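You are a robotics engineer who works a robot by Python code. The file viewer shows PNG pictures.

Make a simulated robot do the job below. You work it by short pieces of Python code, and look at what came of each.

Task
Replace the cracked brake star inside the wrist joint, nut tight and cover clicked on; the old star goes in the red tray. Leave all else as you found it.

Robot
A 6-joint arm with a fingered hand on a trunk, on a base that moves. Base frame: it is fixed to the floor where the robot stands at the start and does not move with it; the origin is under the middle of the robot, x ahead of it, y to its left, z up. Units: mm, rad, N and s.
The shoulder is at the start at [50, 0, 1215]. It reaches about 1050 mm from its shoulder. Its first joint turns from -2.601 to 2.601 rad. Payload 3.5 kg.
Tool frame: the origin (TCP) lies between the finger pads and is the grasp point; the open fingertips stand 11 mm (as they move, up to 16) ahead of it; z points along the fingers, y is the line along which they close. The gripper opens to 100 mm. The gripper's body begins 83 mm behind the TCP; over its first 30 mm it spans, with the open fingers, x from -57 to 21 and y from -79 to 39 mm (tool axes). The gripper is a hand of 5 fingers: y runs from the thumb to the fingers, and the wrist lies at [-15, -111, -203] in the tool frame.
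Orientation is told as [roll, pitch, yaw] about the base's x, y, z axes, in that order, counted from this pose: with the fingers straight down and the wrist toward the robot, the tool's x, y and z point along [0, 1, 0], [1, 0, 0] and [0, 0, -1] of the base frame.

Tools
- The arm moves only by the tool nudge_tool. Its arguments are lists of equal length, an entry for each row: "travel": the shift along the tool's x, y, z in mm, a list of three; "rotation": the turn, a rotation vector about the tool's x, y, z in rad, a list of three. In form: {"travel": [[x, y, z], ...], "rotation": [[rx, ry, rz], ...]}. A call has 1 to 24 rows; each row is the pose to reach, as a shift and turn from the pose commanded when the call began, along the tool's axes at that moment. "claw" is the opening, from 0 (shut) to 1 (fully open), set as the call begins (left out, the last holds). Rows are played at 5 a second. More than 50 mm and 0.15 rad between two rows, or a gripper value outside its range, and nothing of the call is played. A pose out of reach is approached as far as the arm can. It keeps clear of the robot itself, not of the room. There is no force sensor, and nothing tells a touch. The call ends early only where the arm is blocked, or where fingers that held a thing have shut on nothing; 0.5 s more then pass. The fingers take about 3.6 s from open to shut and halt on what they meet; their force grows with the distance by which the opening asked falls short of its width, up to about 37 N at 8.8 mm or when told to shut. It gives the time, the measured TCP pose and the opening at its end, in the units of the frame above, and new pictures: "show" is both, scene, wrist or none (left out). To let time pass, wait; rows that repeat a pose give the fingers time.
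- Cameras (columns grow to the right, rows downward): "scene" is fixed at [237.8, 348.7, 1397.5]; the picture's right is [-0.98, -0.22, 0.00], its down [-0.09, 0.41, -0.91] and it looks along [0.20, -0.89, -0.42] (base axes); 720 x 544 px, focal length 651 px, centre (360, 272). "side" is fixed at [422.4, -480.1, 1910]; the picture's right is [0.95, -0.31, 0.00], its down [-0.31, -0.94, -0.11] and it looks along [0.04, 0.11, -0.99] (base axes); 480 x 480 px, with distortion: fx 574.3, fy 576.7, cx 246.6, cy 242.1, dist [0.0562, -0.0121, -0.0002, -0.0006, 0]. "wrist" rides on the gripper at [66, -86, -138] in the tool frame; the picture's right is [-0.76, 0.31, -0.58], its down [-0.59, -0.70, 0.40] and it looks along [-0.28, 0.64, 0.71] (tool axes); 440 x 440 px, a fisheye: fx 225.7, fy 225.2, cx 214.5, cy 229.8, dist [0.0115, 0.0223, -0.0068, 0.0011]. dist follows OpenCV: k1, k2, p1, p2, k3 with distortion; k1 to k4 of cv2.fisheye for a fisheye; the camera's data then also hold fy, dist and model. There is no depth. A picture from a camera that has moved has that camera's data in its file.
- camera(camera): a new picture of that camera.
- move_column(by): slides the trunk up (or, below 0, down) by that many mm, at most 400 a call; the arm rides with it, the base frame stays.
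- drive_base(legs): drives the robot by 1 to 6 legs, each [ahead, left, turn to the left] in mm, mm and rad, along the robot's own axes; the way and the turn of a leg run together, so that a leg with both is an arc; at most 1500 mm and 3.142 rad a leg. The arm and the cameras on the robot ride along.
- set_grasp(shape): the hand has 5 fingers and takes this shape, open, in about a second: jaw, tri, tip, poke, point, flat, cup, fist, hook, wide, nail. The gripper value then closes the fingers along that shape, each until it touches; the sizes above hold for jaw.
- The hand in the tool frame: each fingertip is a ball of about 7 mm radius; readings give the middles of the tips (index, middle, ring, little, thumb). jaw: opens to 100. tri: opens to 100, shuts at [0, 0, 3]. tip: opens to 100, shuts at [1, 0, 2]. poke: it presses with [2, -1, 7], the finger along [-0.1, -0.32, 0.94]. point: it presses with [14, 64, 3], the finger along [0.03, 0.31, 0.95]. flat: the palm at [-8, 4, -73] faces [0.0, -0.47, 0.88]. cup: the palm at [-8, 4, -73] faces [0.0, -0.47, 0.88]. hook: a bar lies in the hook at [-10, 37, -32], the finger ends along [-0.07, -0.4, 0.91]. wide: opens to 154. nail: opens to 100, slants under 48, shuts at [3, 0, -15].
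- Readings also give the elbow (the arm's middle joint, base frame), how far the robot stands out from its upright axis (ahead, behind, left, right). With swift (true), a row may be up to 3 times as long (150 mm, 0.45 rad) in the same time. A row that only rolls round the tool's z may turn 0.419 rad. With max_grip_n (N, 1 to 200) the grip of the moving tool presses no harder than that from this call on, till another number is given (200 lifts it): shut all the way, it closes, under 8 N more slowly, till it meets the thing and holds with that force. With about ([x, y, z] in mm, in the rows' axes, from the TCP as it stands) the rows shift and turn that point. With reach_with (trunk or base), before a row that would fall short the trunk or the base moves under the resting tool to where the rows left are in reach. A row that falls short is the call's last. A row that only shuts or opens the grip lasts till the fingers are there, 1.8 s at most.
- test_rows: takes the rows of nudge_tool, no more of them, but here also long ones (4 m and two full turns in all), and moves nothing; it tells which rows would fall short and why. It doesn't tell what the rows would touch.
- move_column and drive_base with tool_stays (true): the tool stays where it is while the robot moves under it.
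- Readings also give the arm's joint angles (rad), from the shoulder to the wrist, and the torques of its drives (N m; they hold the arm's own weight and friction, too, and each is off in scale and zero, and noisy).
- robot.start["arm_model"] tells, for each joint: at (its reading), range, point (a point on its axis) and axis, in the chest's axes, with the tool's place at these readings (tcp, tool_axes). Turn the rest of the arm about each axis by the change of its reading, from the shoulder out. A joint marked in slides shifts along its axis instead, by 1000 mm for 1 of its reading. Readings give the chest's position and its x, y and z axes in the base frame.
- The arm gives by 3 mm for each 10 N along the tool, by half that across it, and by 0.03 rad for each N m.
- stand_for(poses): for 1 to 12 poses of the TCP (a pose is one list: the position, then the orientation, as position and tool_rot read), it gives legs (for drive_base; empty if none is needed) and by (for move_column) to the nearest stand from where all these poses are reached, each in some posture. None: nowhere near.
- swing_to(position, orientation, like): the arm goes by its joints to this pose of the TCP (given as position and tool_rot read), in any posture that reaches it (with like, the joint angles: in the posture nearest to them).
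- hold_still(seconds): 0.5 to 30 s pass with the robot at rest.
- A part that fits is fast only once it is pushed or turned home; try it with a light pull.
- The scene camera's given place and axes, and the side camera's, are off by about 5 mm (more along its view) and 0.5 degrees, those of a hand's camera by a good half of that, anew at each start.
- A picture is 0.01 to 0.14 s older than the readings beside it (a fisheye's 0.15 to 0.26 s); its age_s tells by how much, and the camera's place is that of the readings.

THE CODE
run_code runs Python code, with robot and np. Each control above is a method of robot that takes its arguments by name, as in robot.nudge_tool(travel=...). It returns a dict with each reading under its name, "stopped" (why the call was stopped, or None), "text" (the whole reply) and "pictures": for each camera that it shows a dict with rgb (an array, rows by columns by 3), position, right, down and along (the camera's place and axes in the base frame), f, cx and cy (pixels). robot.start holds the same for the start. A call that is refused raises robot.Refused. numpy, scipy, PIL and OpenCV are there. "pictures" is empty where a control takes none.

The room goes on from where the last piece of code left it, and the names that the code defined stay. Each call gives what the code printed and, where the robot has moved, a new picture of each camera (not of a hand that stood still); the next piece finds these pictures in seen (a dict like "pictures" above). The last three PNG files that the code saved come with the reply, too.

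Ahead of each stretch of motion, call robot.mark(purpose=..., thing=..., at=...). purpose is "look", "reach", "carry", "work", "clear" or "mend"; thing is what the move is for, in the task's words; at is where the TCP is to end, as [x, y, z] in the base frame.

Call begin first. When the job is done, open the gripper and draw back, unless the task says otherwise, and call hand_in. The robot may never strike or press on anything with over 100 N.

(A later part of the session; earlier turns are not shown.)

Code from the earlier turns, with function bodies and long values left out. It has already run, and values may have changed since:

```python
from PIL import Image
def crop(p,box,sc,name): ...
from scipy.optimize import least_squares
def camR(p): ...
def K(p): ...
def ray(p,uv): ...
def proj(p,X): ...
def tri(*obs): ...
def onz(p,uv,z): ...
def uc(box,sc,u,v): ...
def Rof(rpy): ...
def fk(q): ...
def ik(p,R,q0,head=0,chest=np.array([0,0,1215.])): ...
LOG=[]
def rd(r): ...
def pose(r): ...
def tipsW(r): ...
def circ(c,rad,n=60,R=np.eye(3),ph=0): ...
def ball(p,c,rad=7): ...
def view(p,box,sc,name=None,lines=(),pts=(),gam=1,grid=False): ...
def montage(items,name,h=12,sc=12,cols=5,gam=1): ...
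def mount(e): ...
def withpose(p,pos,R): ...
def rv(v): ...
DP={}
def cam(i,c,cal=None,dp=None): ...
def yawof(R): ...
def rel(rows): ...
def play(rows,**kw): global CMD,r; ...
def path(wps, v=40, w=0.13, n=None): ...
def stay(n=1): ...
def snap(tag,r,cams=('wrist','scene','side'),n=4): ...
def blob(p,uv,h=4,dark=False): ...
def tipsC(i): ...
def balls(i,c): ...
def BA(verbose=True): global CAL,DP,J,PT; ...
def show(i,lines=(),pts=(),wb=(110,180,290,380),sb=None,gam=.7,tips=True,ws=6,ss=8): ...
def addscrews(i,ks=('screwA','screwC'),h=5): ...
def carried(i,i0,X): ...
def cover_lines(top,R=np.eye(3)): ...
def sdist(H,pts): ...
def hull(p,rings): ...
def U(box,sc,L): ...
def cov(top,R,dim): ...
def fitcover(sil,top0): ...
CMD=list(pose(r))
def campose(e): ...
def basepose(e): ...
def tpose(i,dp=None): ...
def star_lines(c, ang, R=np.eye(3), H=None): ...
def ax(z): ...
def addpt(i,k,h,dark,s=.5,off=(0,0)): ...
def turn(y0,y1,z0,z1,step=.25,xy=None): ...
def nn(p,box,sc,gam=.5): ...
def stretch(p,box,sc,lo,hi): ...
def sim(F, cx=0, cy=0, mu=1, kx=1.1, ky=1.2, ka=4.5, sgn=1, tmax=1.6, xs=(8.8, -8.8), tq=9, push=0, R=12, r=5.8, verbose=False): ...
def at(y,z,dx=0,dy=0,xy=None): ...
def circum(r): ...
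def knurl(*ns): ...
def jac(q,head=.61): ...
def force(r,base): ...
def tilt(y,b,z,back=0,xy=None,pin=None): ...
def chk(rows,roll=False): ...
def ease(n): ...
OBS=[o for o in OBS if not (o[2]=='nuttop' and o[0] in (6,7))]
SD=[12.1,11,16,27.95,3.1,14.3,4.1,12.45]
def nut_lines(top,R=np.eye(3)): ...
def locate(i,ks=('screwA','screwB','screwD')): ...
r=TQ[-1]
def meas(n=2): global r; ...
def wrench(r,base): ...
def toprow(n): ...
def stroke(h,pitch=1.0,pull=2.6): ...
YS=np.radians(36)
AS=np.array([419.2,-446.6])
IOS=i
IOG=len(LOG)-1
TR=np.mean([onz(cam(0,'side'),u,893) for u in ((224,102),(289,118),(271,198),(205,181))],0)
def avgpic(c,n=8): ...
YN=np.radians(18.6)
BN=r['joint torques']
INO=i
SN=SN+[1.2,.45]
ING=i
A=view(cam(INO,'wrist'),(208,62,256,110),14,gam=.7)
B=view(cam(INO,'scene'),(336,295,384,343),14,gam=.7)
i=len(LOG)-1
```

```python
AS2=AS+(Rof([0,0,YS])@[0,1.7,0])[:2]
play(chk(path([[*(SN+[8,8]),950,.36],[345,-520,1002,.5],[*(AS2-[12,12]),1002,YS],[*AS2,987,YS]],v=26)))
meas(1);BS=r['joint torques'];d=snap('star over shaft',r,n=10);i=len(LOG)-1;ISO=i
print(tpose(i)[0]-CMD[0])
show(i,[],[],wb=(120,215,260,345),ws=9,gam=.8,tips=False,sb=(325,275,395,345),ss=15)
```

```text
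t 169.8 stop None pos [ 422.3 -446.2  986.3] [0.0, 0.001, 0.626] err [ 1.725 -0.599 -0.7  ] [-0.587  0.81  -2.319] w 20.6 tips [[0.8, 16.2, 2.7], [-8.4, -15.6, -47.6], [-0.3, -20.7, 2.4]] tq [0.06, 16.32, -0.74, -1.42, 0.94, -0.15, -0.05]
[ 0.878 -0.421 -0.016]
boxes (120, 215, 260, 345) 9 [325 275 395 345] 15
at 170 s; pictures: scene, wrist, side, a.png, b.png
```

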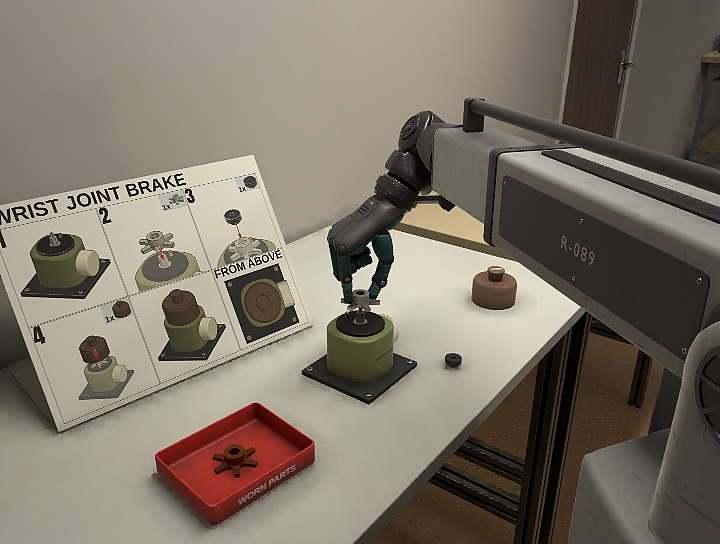

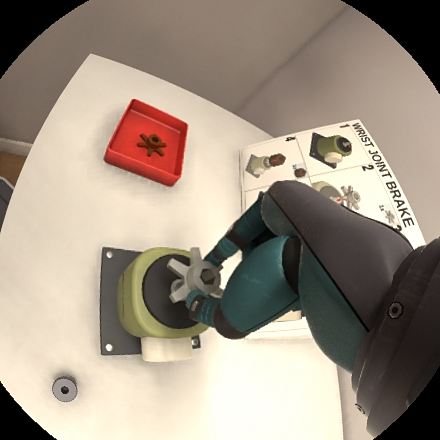

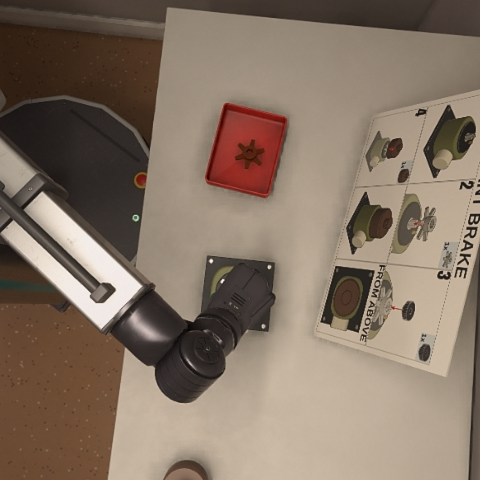

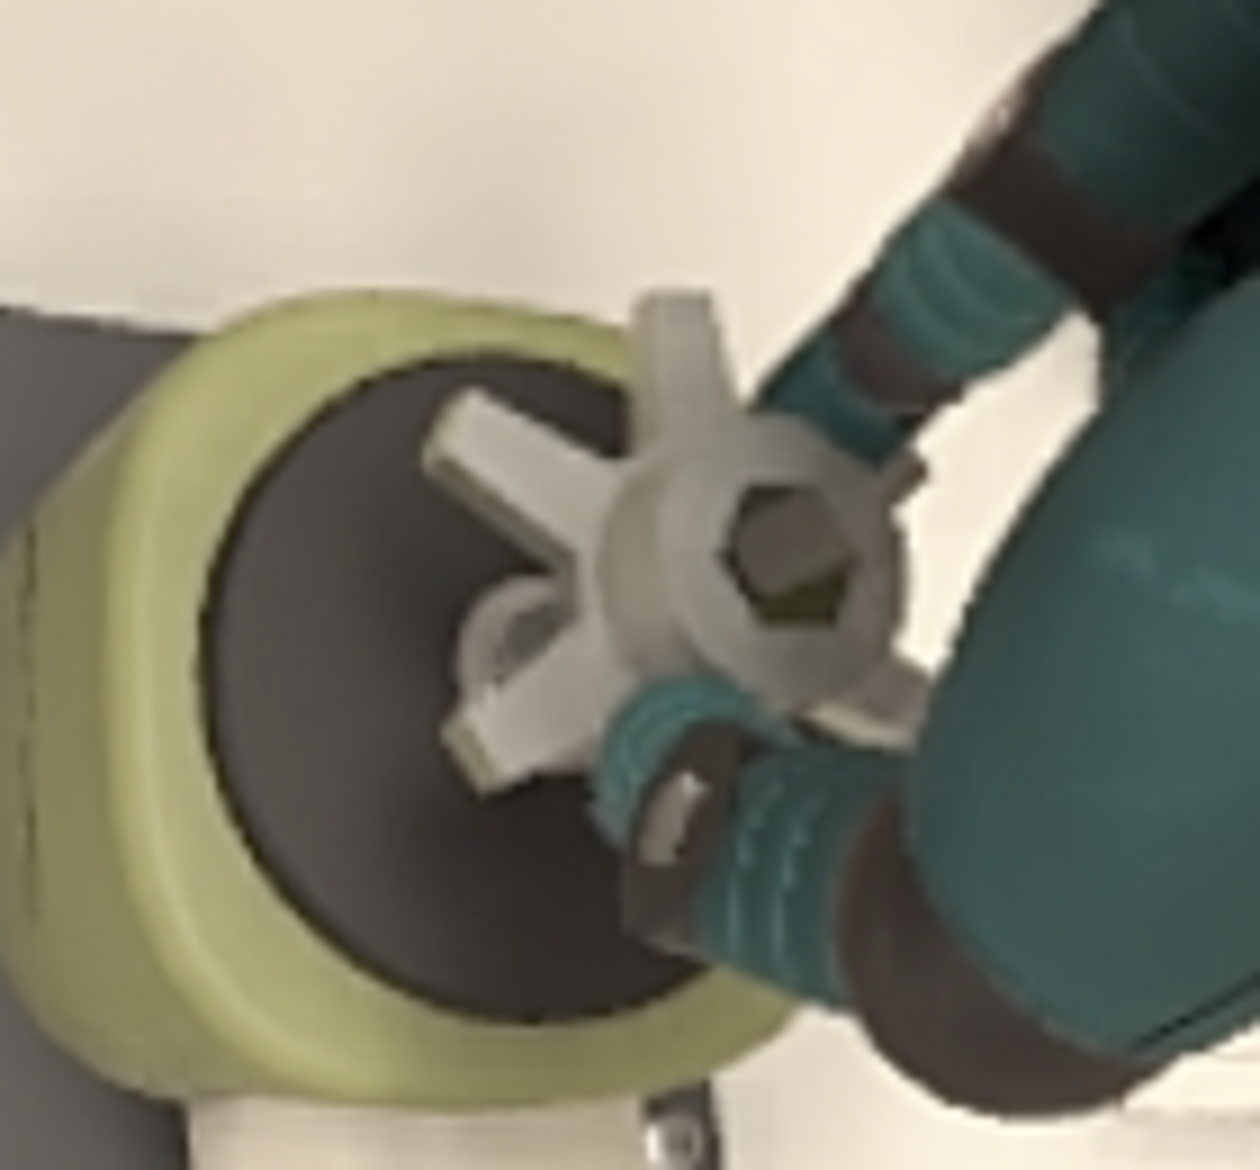

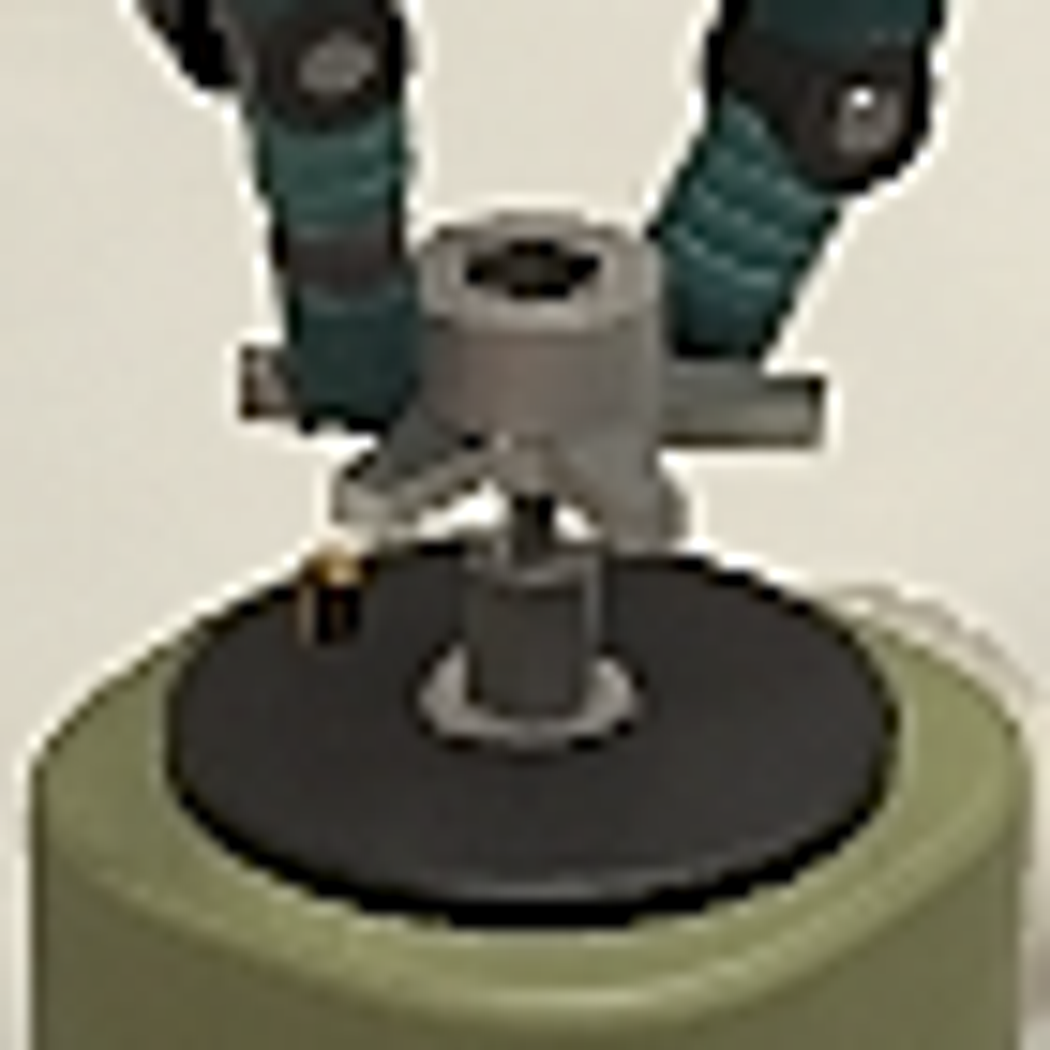

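```python
import inspect
print(SD, J)
c=ax(974.3+16)
show(ISO,star_lines(c,np.deg2rad(6)),wb=(120,195,260,335),ws=7,tips=False,gam=.6)
view(cam(IOG,'wrist'),(120,195,260,335),7,'c.png',star_lines(ax(959.9),np.deg2rad(6)),gam=.6);
print(tpose(ISO),tpose(IOG))
```

```text
[12.1, 11, 16, 27.95, 3.1, 14.3, 4.1, 12.45] [ 419.84  -446.866   -0.423   52.788  869.035]
boxes (120, 195, 260, 335) 7 [299. 244. 419. 364.] 8
(array([ 421.453, -446.022,  986.984]), array([[-0.586,  0.81 ,  0.001],
       [ 0.81 ,  0.586,  0.001],
       [ 0.   ,  0.001, -1.   ]])) (array([ 418.884, -446.904,  959.092]), array([[-0.586,  0.81 , -0.001],
       [ 0.81 ,  0.586, -0.001],
       [ 0.   , -0.001, -1.   ]]))
at 170 s; pictures: a.png, b.png, c.png
```

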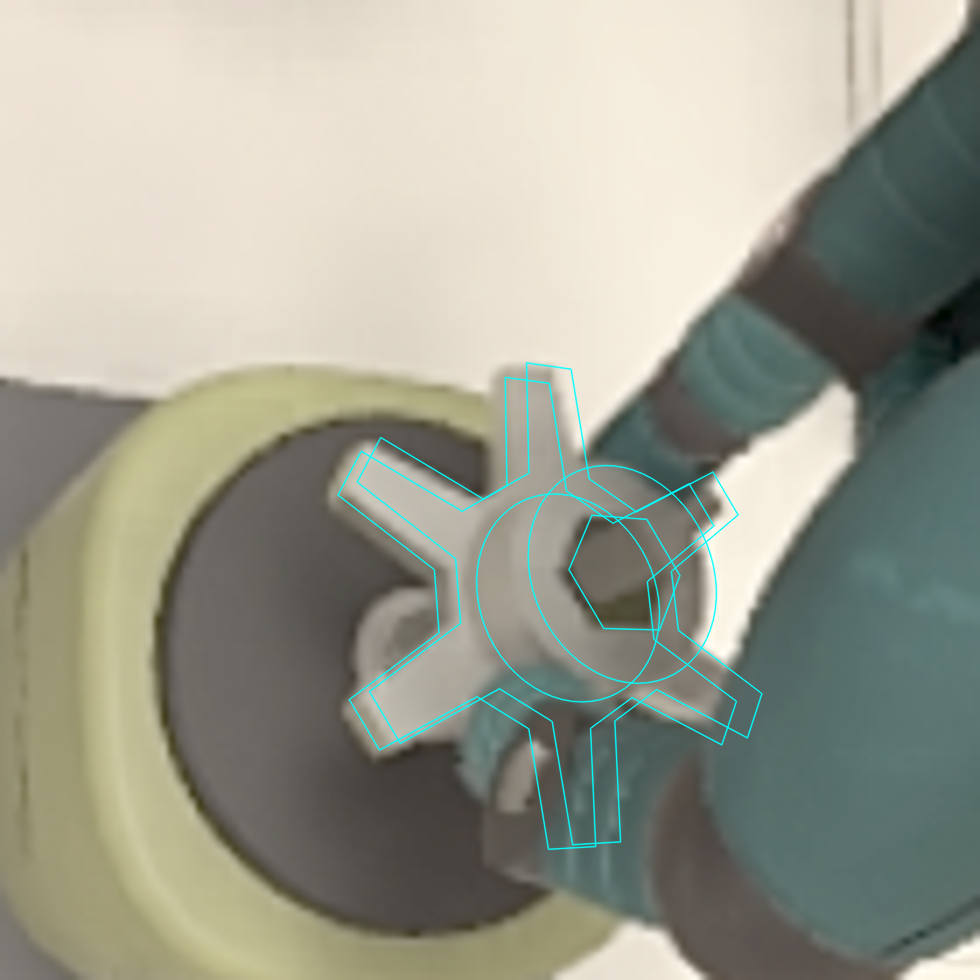

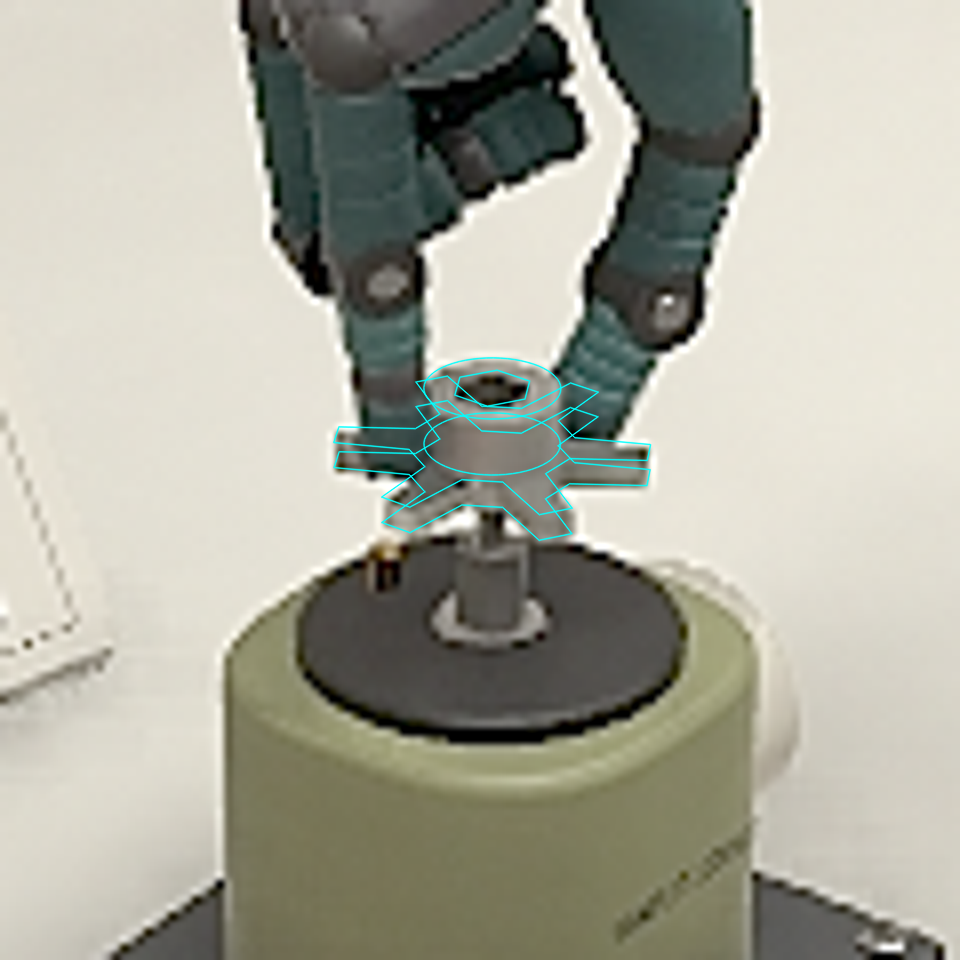

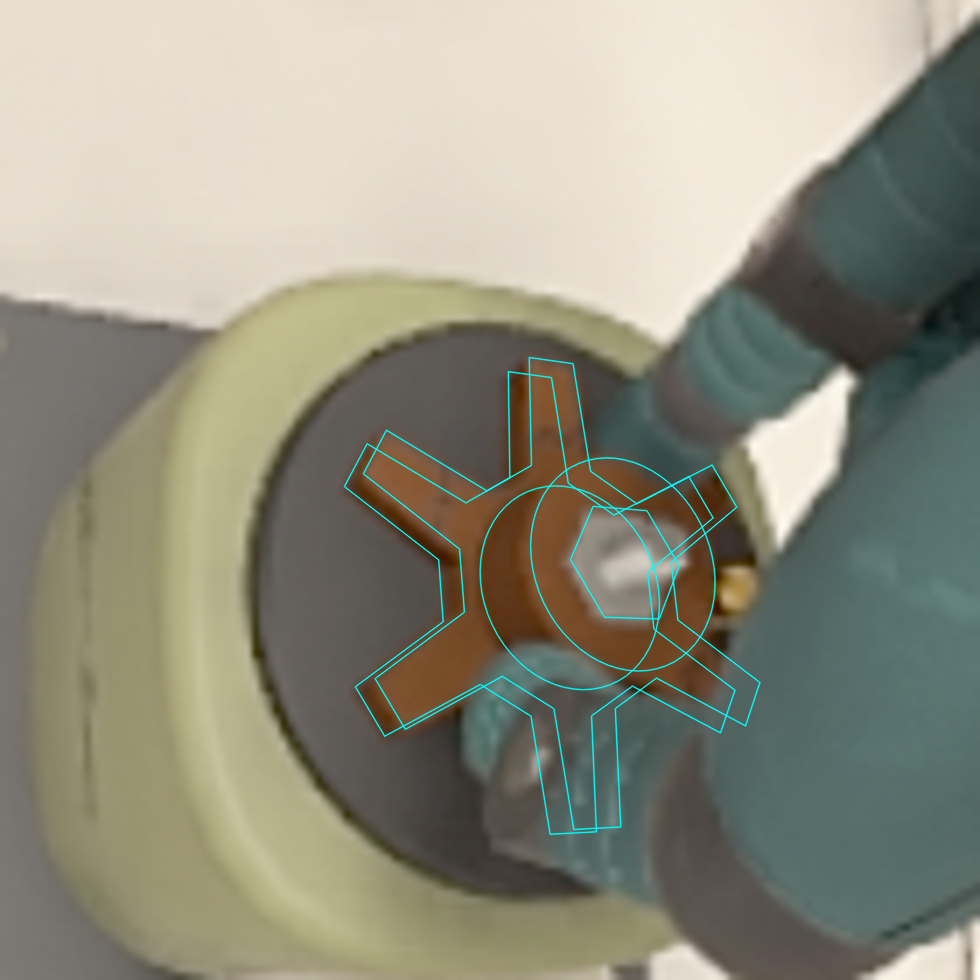

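```python
print(DP.get(ISO), [o[:3] for o in OBS if o[0] in (ISO,IOG,IOS)])
view(cam(ISO,'wrist'),(0,0,440,440),2.3,'a.png',pts=[PT[k] for k in PT if k.startswith('screw')],gam=.7);
view(cam(ISO,'wrist'),(160,240,235,315),13,'b.png',gam=.8,grid=True);
view(cam(ISO,'scene'),(336,280,386,330),20,'c.png',gam=.9,grid=True);
```

```text
None [(40, 'wrist', 'screwA'), (40, 'wrist', 'screwC')]
at 170 s; pictures: a.png, b.png, c.png
```

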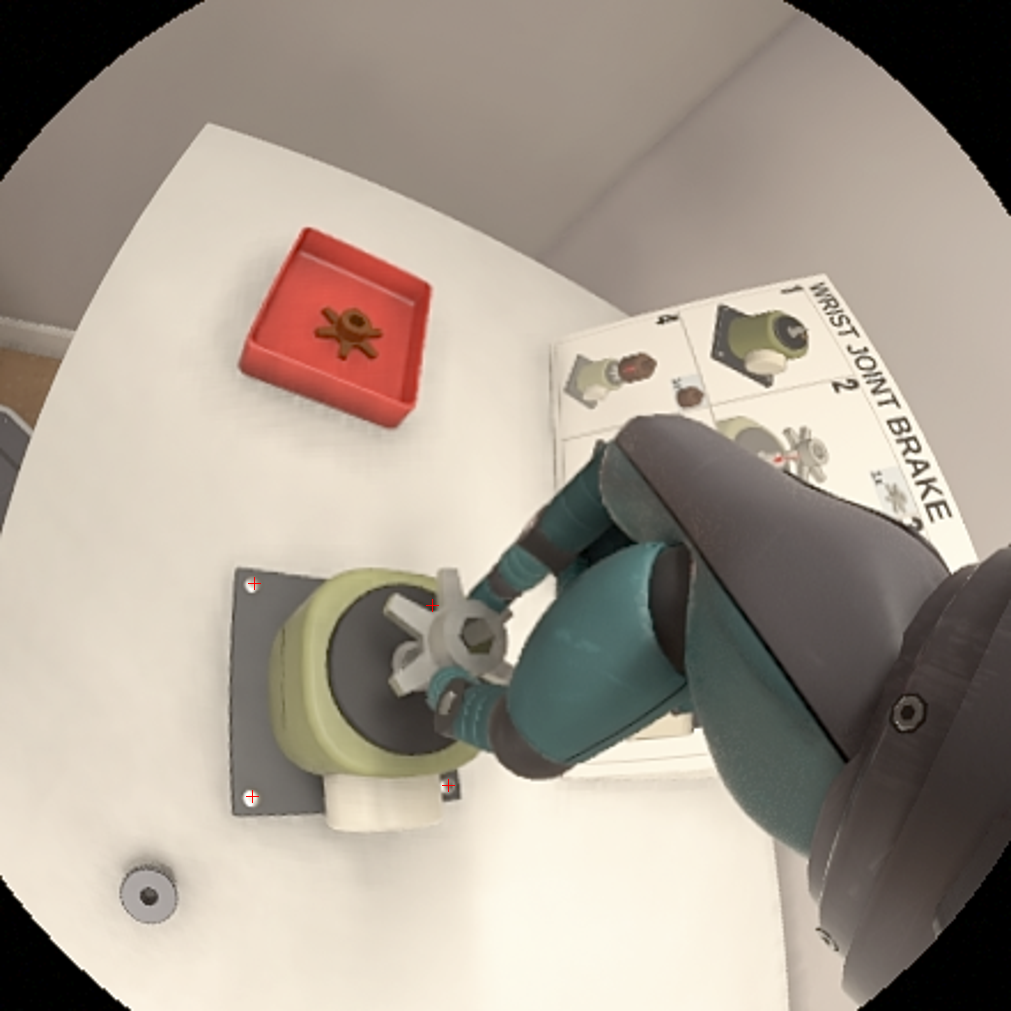

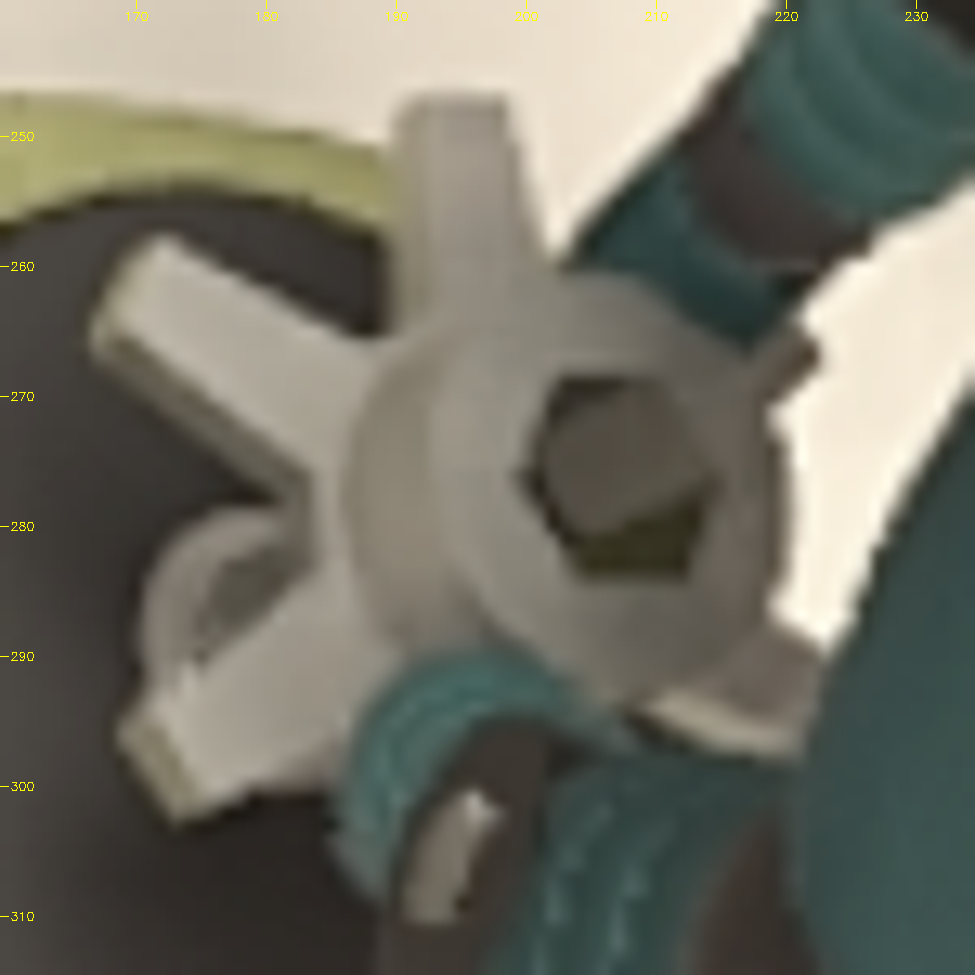

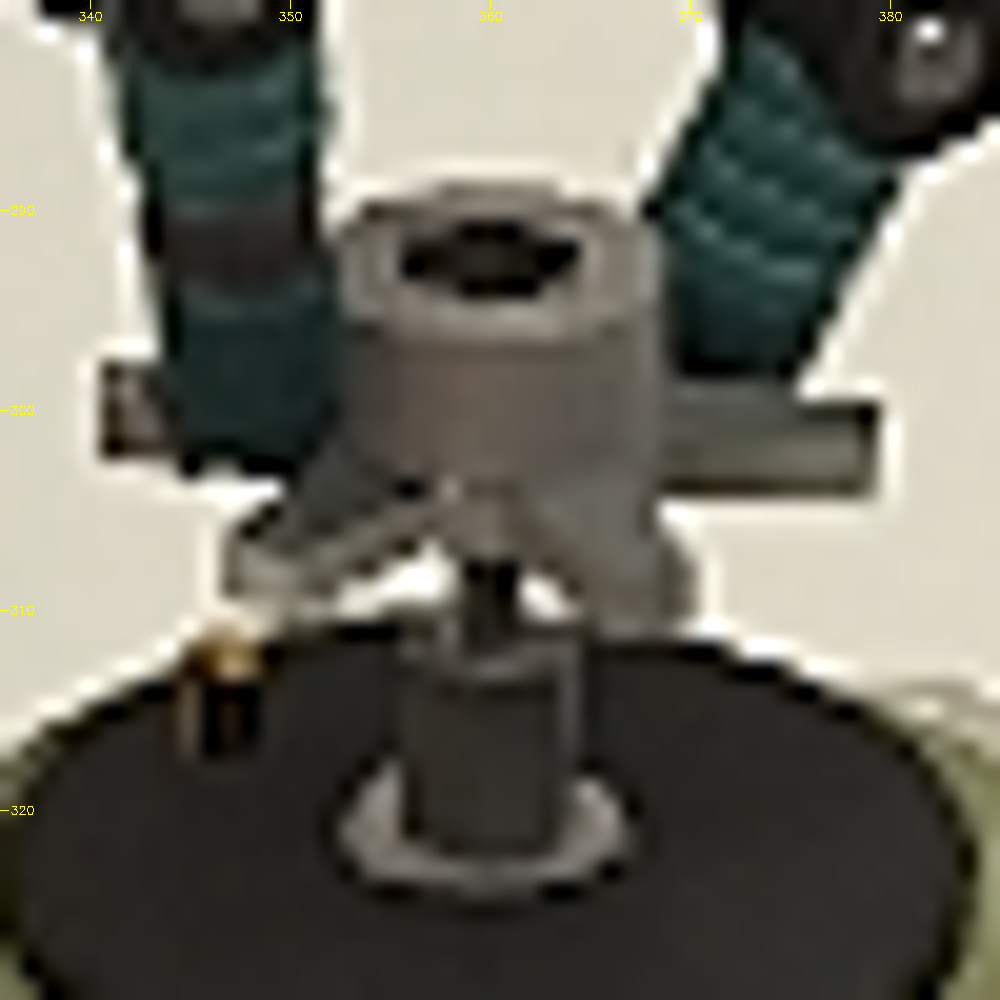

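```python
print({k:proj(cam(ISO,'wrist'),PT[k])[0].round(1) for k in PT if k.startswith('screw')})
addscrews(ISO); BA(False); print(DP[ISO],J)
b=(160,240)
hexp=U(b,13,[(560,378),(662,378),(722,482),(692,578),(580,578),(518,472)])
topp=U(b,13,[(425,95),(508,98),(165,232),(122,315),(158,708),(212,805),(822,355)])
botp=U(b,13,[(388,122),(128,258),(88,345),(118,735),(175,826)])
hub,h1,h2,ro,wo,ri,wi,af=SD
def starpts(x):
    c=x[:3];R=rv([x[3],x[4],0]);a=x[5]
    H=np.array([[np.cos(a+np.pi/6+k*np.pi/3),np.sin(a+np.pi/6+k*np.pi/3),0] for k in range(6)])*af/np.sqrt(3)
    o=np.vstack([np.array([[ro,-wo,0],[ro,wo,0]])@rv([0,0,a+k*np.pi/3]).T for k in range(6)])
    return c+H@R.T,c+(o-[0,0,h1])@R.T,c+(o-[0,0,h2])@R.T,R
def near(obs,pr): return np.array([pr[np.argmin(np.linalg.norm(pr-o,axis=1))]-o for o in obs]).ravel()
def fs(x,i=ISO,ws=1):
    H,T,B,R=starpts(x);cw=cam(i,'wrist');cs=cam(i,'scene')
    res=[near(hexp,proj(cw,H))/.4,near(topp,proj(cw,T))/.4,near(botp,proj(cw,B))/.4]
    res.append(ws*(proj(cs,x[:3])[0]-uc((336,280),20,490,262))/.3)
    M=proj(cs,(T[::2]+T[1::2]+B[::2]+B[1::2])/4)
    res.append(ws*near(U((336,280),20,[(103,410),(877,448)]),M)/.4)
    return np.concatenate(res)
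for ws in (1,0.001):
    s=least_squares(fs,np.r_[ax(989),0,0,.1],kwargs=dict(ws=ws));x=s.x
    sd=np.sqrt(np.diag(np.linalg.inv(s.jac.T@s.jac)))
    print(x[:3]-ax(0),np.rad2deg(x[3:]),'sd',sd[:3],np.rad2deg(sd[3:]),'rms',np.sqrt((s.fun**2).mean()),'bottom',x[:3]-starpts(x)[3]@[0,0,16]-ax(0),s.fun[-6:])
    if ws==1: XS=x.copy()
L=star_lines(XS[:3],XS[5],starpts(XS)[3])+[circ(ax(943.9),10),circ(ax(942),35.5),circ(ax(960),6.93,6,ph=np.deg2rad(36)),circ(ax(970),3)]
show(ISO,L,wb=(130,225,250,345),ws=8,tips=False,gam=.7,sb=(330,280,390,340),ss=16)
```

```text
{'screwA': array([109.7, 253.1]), 'screwB': array([187.3, 262.4]), 'screwC': array([109.1, 345.8]), 'screwD': array([194.1, 340.9])}
48 screwA [108.716 254.572] [-1.034  1.508]
48 screwC [108.51 347.04] [-0.549  1.247]
[ 1.022  0.802  0.916  0.001 -0.    -0.001] [ 419.734 -446.95    -0.423   52.769  868.958]
[  0.511   1.354 990.49 ] [-0.063  0.788  7.574] sd [0.174 0.102 0.258] [0.52  0.466 0.267] rms 0.8648279608304542 bottom [  0.291   1.336 974.492] [-1.939 -1.496 -1.693  0.1   -0.43  -1.479]
[  0.603   1.362 990.485] [-0.081  0.984  7.635] sd [0.405 0.103 0.638] [0.562 0.57  0.288] rms 0.6777614895277358 bottom [  0.329   1.339 974.488] [-0.002 -0.001 -0.002  0.    -0.001 -0.002]
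boxes (130, 225, 250, 345) 8 [330 280 390 340] 16
at 170 s; pictures: a.png, b.png
```

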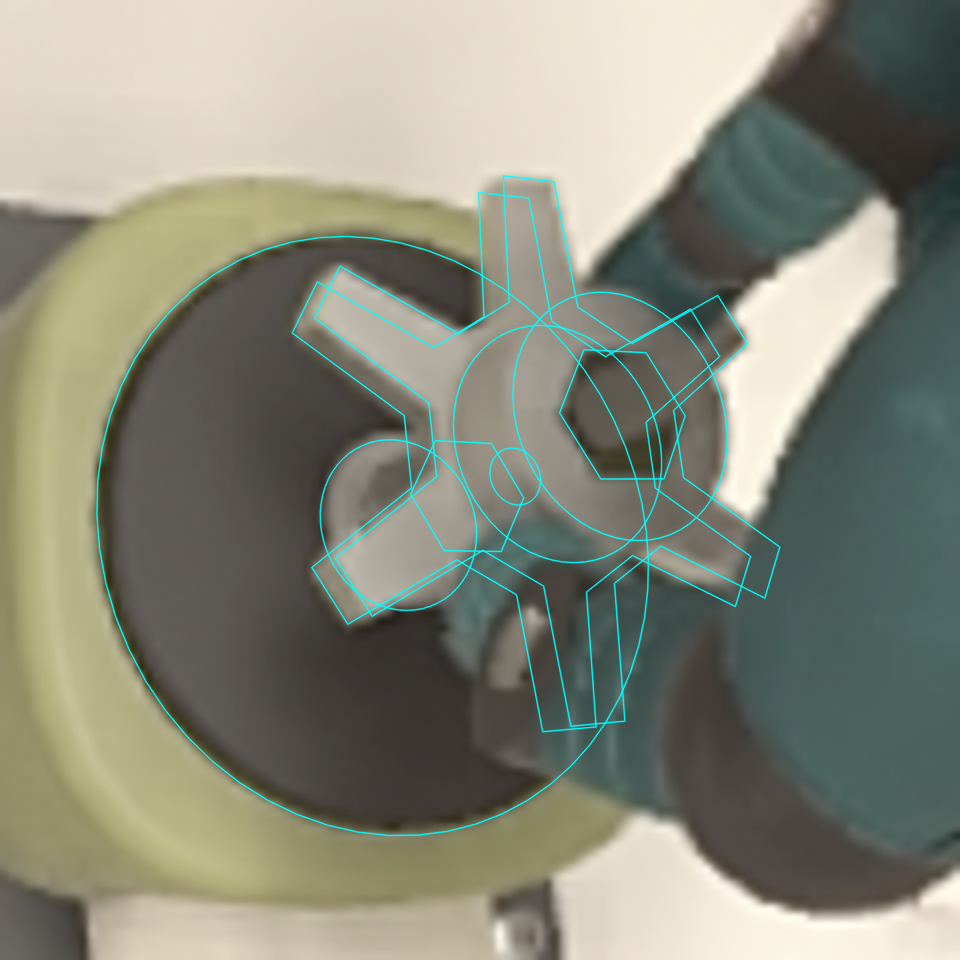

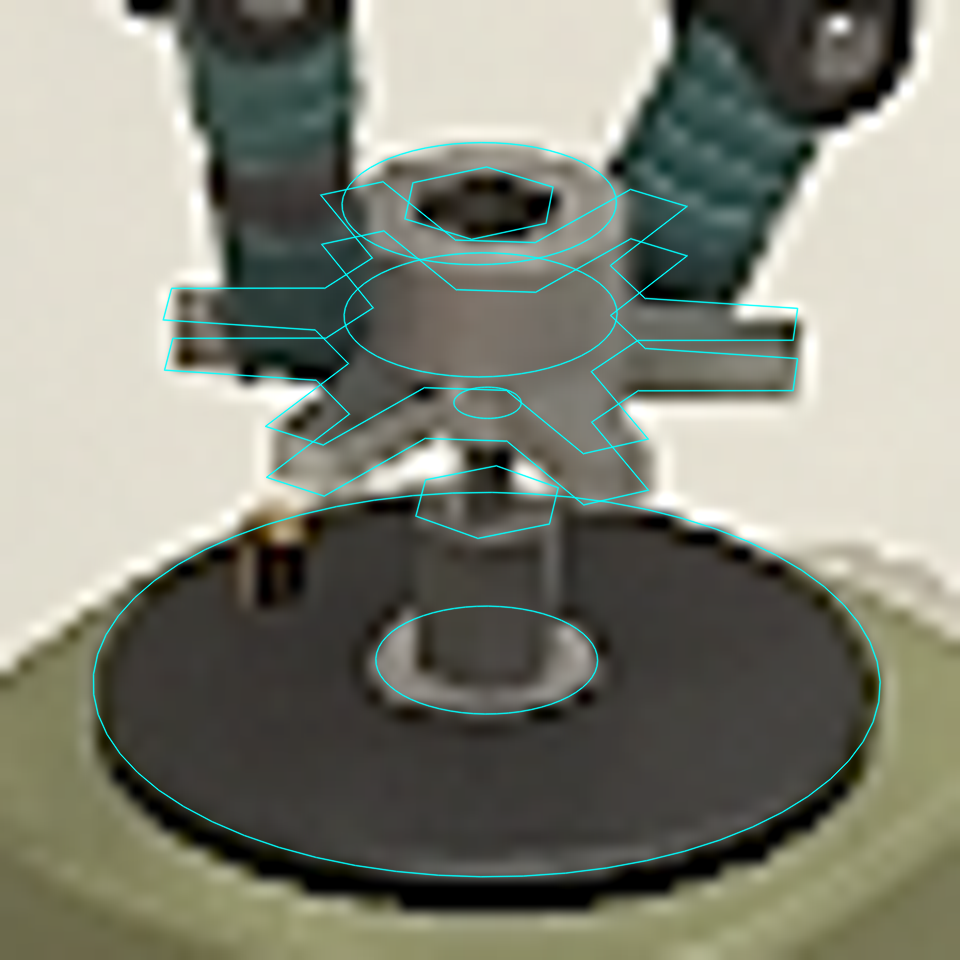

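```python
AS3=CMD[0][:2]+[0.0,-1.15];YS3=YS-np.deg2rad(1.5)
robot.mark(purpose='carry',thing='new brake star',at=[*AS3,956.5])
play([at(YS3+(YS-YS3)*a,z,xy=AS3+np.array([0,1.15])*a) for a,z in ((.5,984),(0,979),(0,975.5),(0,974.2))])
meas(1);wrench(r,BS);snap('star low',r);i=len(LOG)-1
addscrews(i);BA(False);print(DP[i],tpose(i)[0]-CMD[0])
c=carried(i,ISO,XS[:3]);print('star top',c-ax(0))
L=star_lines(c,XS[5]-np.deg2rad(1.5),starpts(XS)[3])+[circ(ax(943.9),10),circ(ax(942),35.5)]
show(i,L,wb=(130,225,250,345),ws=8,tips=False,gam=.7,sb=(330,280,390,340),ss=16)
```

```text
t 171.5 stop None pos [ 421.4 -447.4  974.7] [0.003, -0.002, 0.605] err [ 0.825 -0.649  0.5  ] [3.605 0.056 2.864] w 26.5 tips [[0.3, 17.2, 2.8], [-8.8, -16.4, -49.0], [1.3, -19.3, 3.2]] tq [-0.54, 15.68, -1.1, -1.22, 0.78, -0.17, 0.09]
F tool [ 0.3 -0.2 -0.8] T -0.24 nut in tool [ 1.3 -1.1  4.7] tips [0.3, 17.2, 2.8] [1.3, -19.3, 3.2] dt [ 0.    0.52 -1.12  0.01  0.04  0.21]
49 screwA [109.688 250.344] [-0.486  0.8  ]
49 screwC [111.473 347.368] [-0.109  0.958]
[ 0.561  0.586  0.081  0.    -0.    -0.001] [ 1.372 -0.481  0.621]
star top [  0.103  -0.491 977.417]
boxes (130, 225, 250, 345) 8 [330 280 390 340] 16
at 172 s; pictures: scene, wrist, side, a.png, b.png
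```

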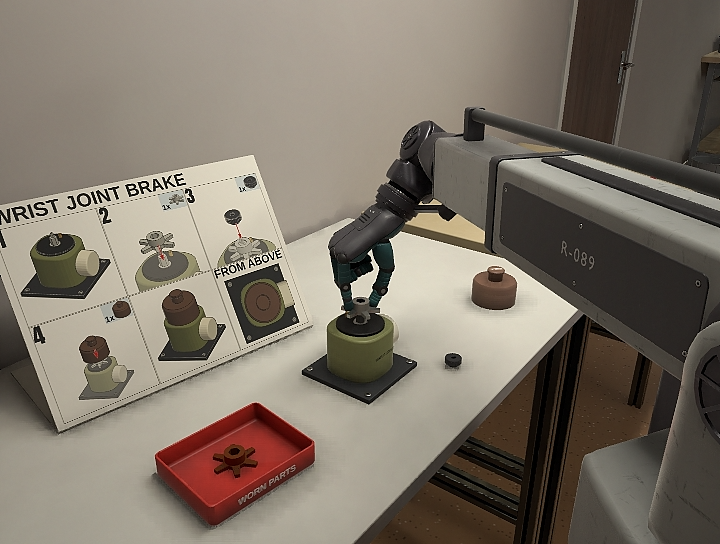

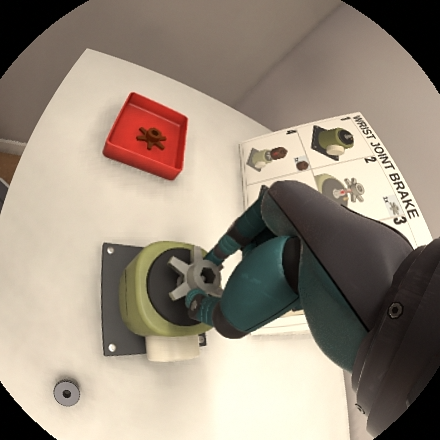

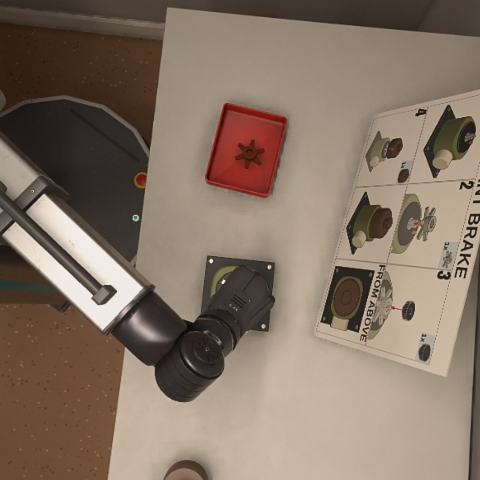

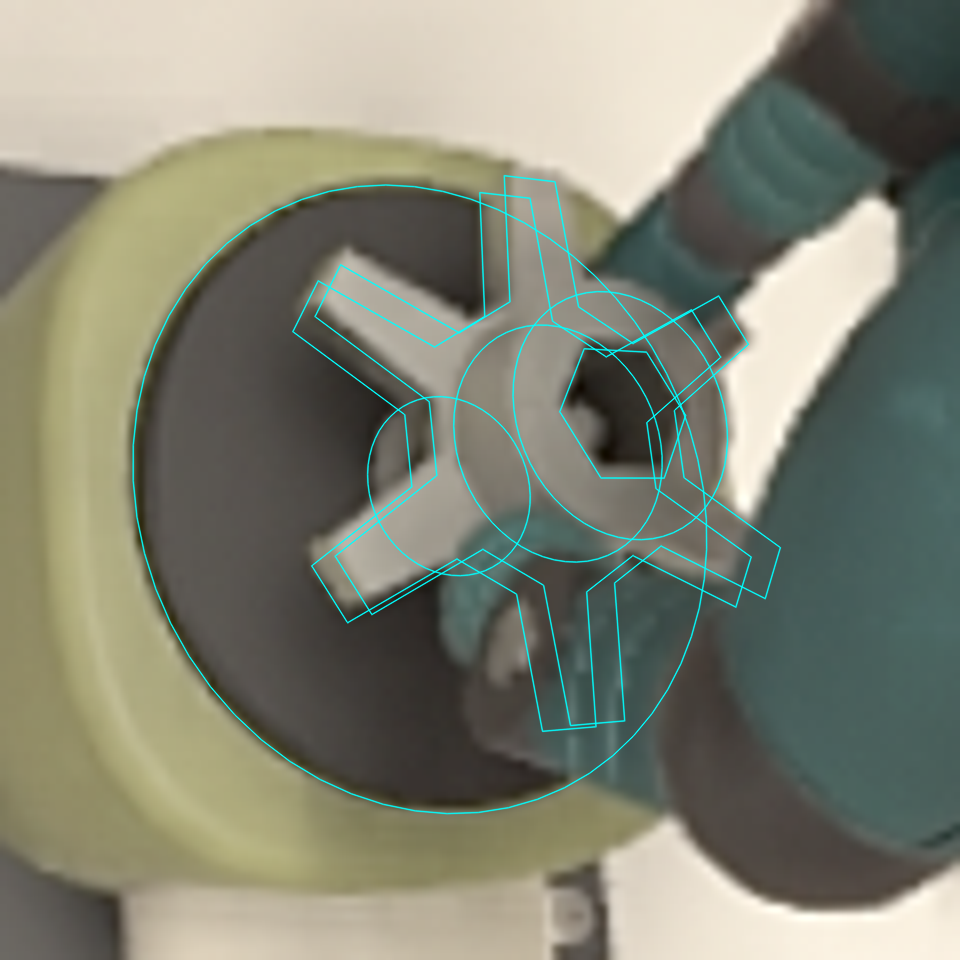

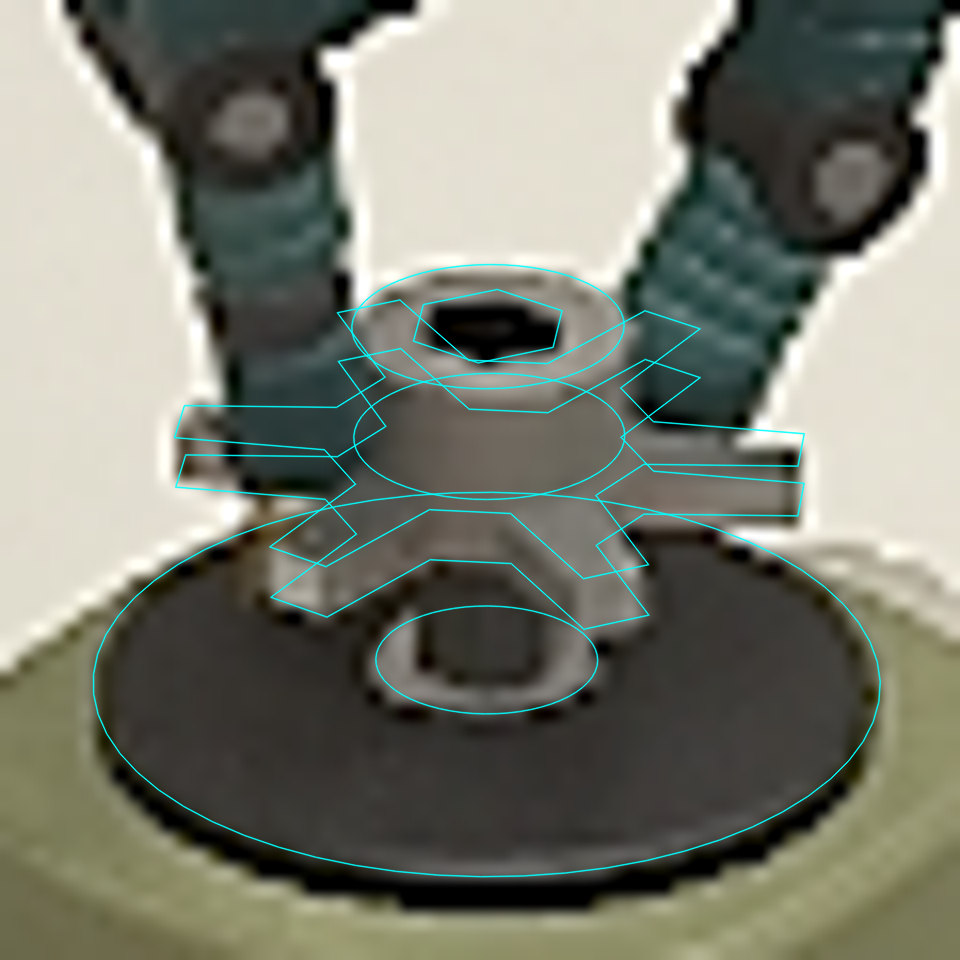

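```python
view(cam(i,'wrist'),(160,240,235,315),13,'b.png',gam=.8,grid=True);
print(LOG[ISO]['r']['fingertips'],LOG[i]['r']['fingertips'],LOG[ISO-1]['r']['fingertips'],LOG[ISO-2]['r']['fingertips'])
```

```text
[[-0.7, 16.1, 3.0], [-8.8, -16.4, -49.0], [-23.4, -19.3, -54.9], [-31.8, -16.7, -61.7], [-0.2, -20.0, 3.5]] [[0.3, 17.2, 2.8], [-8.8, -16.4, -49.0], [-23.4, -19.3, -54.9], [-31.8, -16.7, -61.7], [1.3, -19.3, 3.2]] [[0.8, 16.2, 2.7], [-8.4, -15.6, -47.6], [-23.4, -19.3, -54.9], [-31.8, -16.7, -61.7], [-0.3, -20.7, 2.4]] [[-0.2, 17.6, 4.2], [-8.5, -15.4, -41.8], [-23.2, -19.6, -48.7], [-31.7, -18.1, -56.8], [-0.2, -20.6, 2.0]]
at 172 s; pictures: b.png
```

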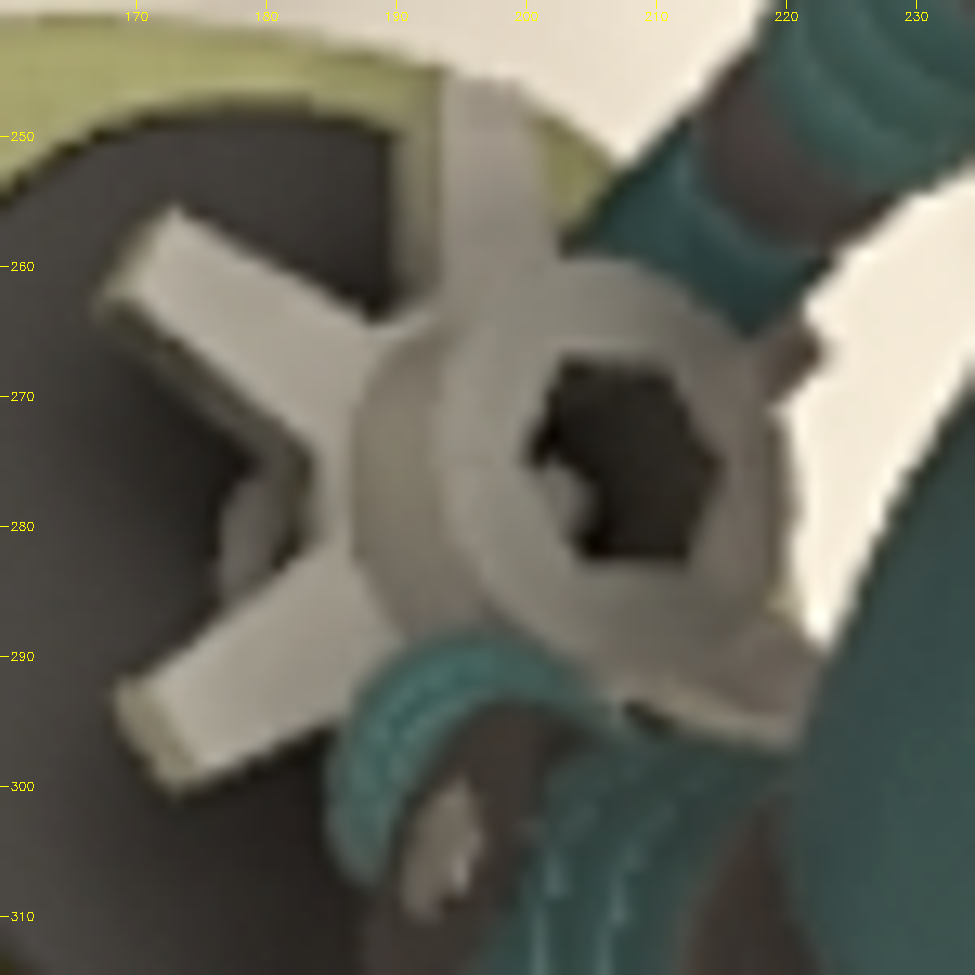

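```python
hexp=U(b,13,[(564,355),(668,364),(727,467),(693,565),(580,560),(522,452)])
topp=U(b,13,[(442,76),(520,82),(175,203),(130,287),(150,680),(207,780),(828,355)])
botp=U(b,13,[(138,228),(95,308),(112,705),(170,797)])
def fw(x,i):
    H,T,B,R=starpts(x);cw=cam(i,'wrist')
    return np.concatenate([near(hexp,proj(cw,H))/.4,near(topp,proj(cw,T))/.4,near(botp,proj(cw,B))/.4,[(x[2]-977.4)/.5]])
s=least_squares(fw,np.r_[ax(977.4),0,0,.1],args=(i,));x=s.x
sd=np.sqrt(np.diag(np.linalg.inv(s.jac.T@s.jac)))
print(x[:3]-ax(0),np.rad2deg(x[3:]),'sd',sd[:3],np.rad2deg(sd[3:]),'rms',np.sqrt((s.fun**2).mean()),'bottom',x[:3]-starpts(x)[3]@[0,0,16]-ax(0))
print([(n,LOG[n]['tag']) for n in range(38,len(LOG))])
L=[circ(ax(960),6.93,6,ph=np.deg2rad(36)),circ(ax(970),3),circ(ax(943.9),10)]
ims=[]
for n in (40,42):
    u,v=proj(cam(n,'wrist'),ax(958))[0];bx=(u-20,v-20,u+20,v+20)
    ims.append(np.vstack([view(cam(n,'wrist'),bx,12,None,LL,gam=.8) for LL in ([],L)]))
Image.fromarray(np.hstack(ims)).save('a.png')
```

```text
[  0.573   0.197 977.755] [1.073 1.109 4.977] sd [0.264 0.103 0.394] [0.58  0.578 0.296] rms 0.6954641856748728 bottom [  0.263   0.497 961.761]
[(38, 'nut over table'), (39, 'nut on table'), (40, 'old star open'), (41, 'old star grip'), (42, 'old star up'), (43, 'over tray'), (44, 'in tray'), (45, 'over new star'), (46, 'new star grip'), (47, 'new star up'), (48, 'star over shaft'), (49, 'star low')]
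at 172 s; pictures: a.png
```

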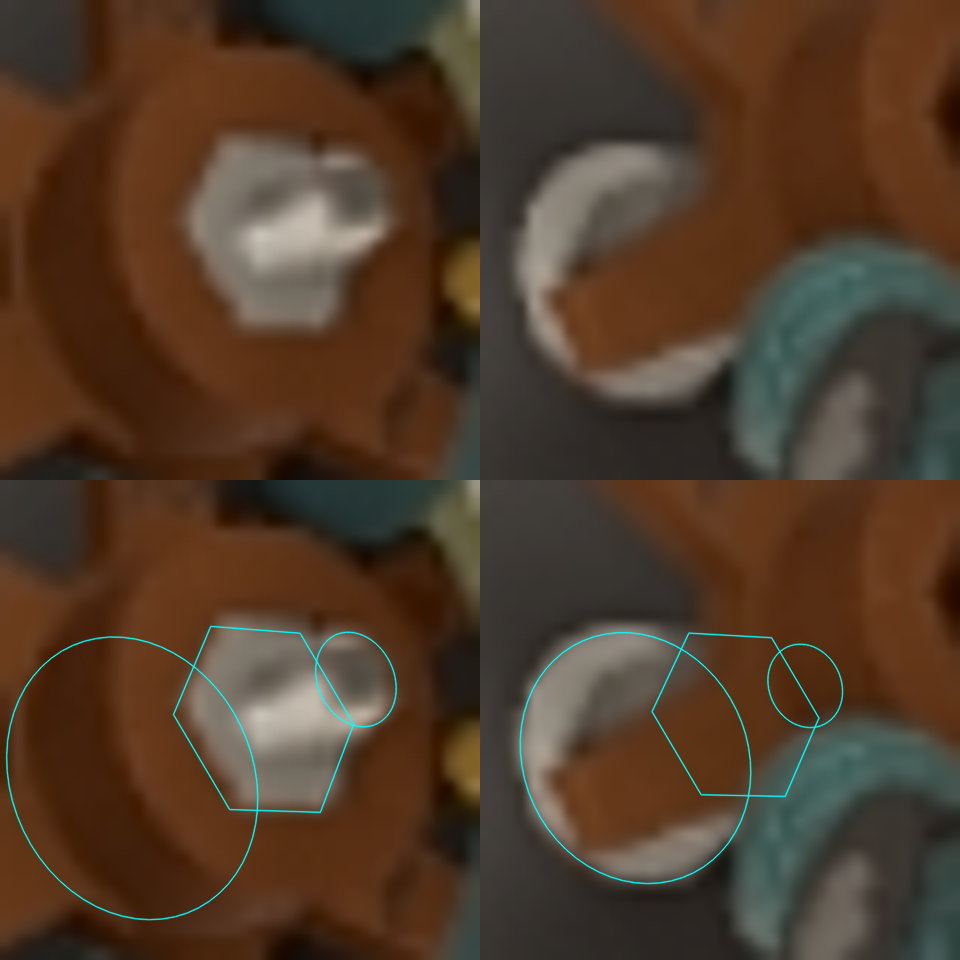

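```python
AS4=AS3+[0.0,-.5];YS4=YS3+np.deg2rad(1.0);IL=i;XL=x.copy()
robot.mark(purpose='carry',thing='new brake star',at=[*AS4,956.5])
play([at(YS4,z,xy=AS4) for z in (973.3,972.3,971.2,970,968.8)])
meas(1);wrench(r,BS);snap('star entering',r);i=len(LOG)-1
addscrews(i);BA(False);print(DP[i],tpose(i)[0]-CMD[0])
c=carried(i,IL,XL[:3]);print('star top',c-ax(0))
L=star_lines(ax(972.3),np.deg2rad(6))+[circ(ax(942),35.5)]
show(i,L,wb=(130,225,250,345),ws=8,tips=False,gam=.7,sb=(330,280,390,340),ss=16)
```

```text
t 173.3 stop None pos [ 422.4 -447.1  968.5] [0.001, -0.004, 0.611] err [ 1.825  0.151 -0.3  ] [ 3.125 -2.689 -8.59 ] w 26.5 tips [[0.3, 17.2, 2.8], [-8.8, -16.4, -49.0], [1.3, -19.3, 3.2]] tq [0.04, 15.37, -1.54, -1.99, 0.79, -0.07, 0.0]
F tool [ 0.6  0.4 -0. ] T -0.18 nut in tool [ 1.6 -2.2 -1.4] tips [0.3, 17.2, 2.8] [1.3, -19.3, 3.2] dt [-0.69  0.32 -1.52 -0.02  0.01  0.17]
50 screwA [110.246 248.205] [-0.91   0.466]
50 screwC [111.037 347.19 ] [-0.822  0.234]
[ 0.728 -0.062  0.651  0.    -0.    -0.   ] [ 2.071 -0.408  0.106]
star top [  1.406  -0.258 971.882]
boxes (130, 225, 250, 345) 8 [330 280 390 340] 16
at 174 s; pictures: scene, wrist, side, a.png, b.png
```

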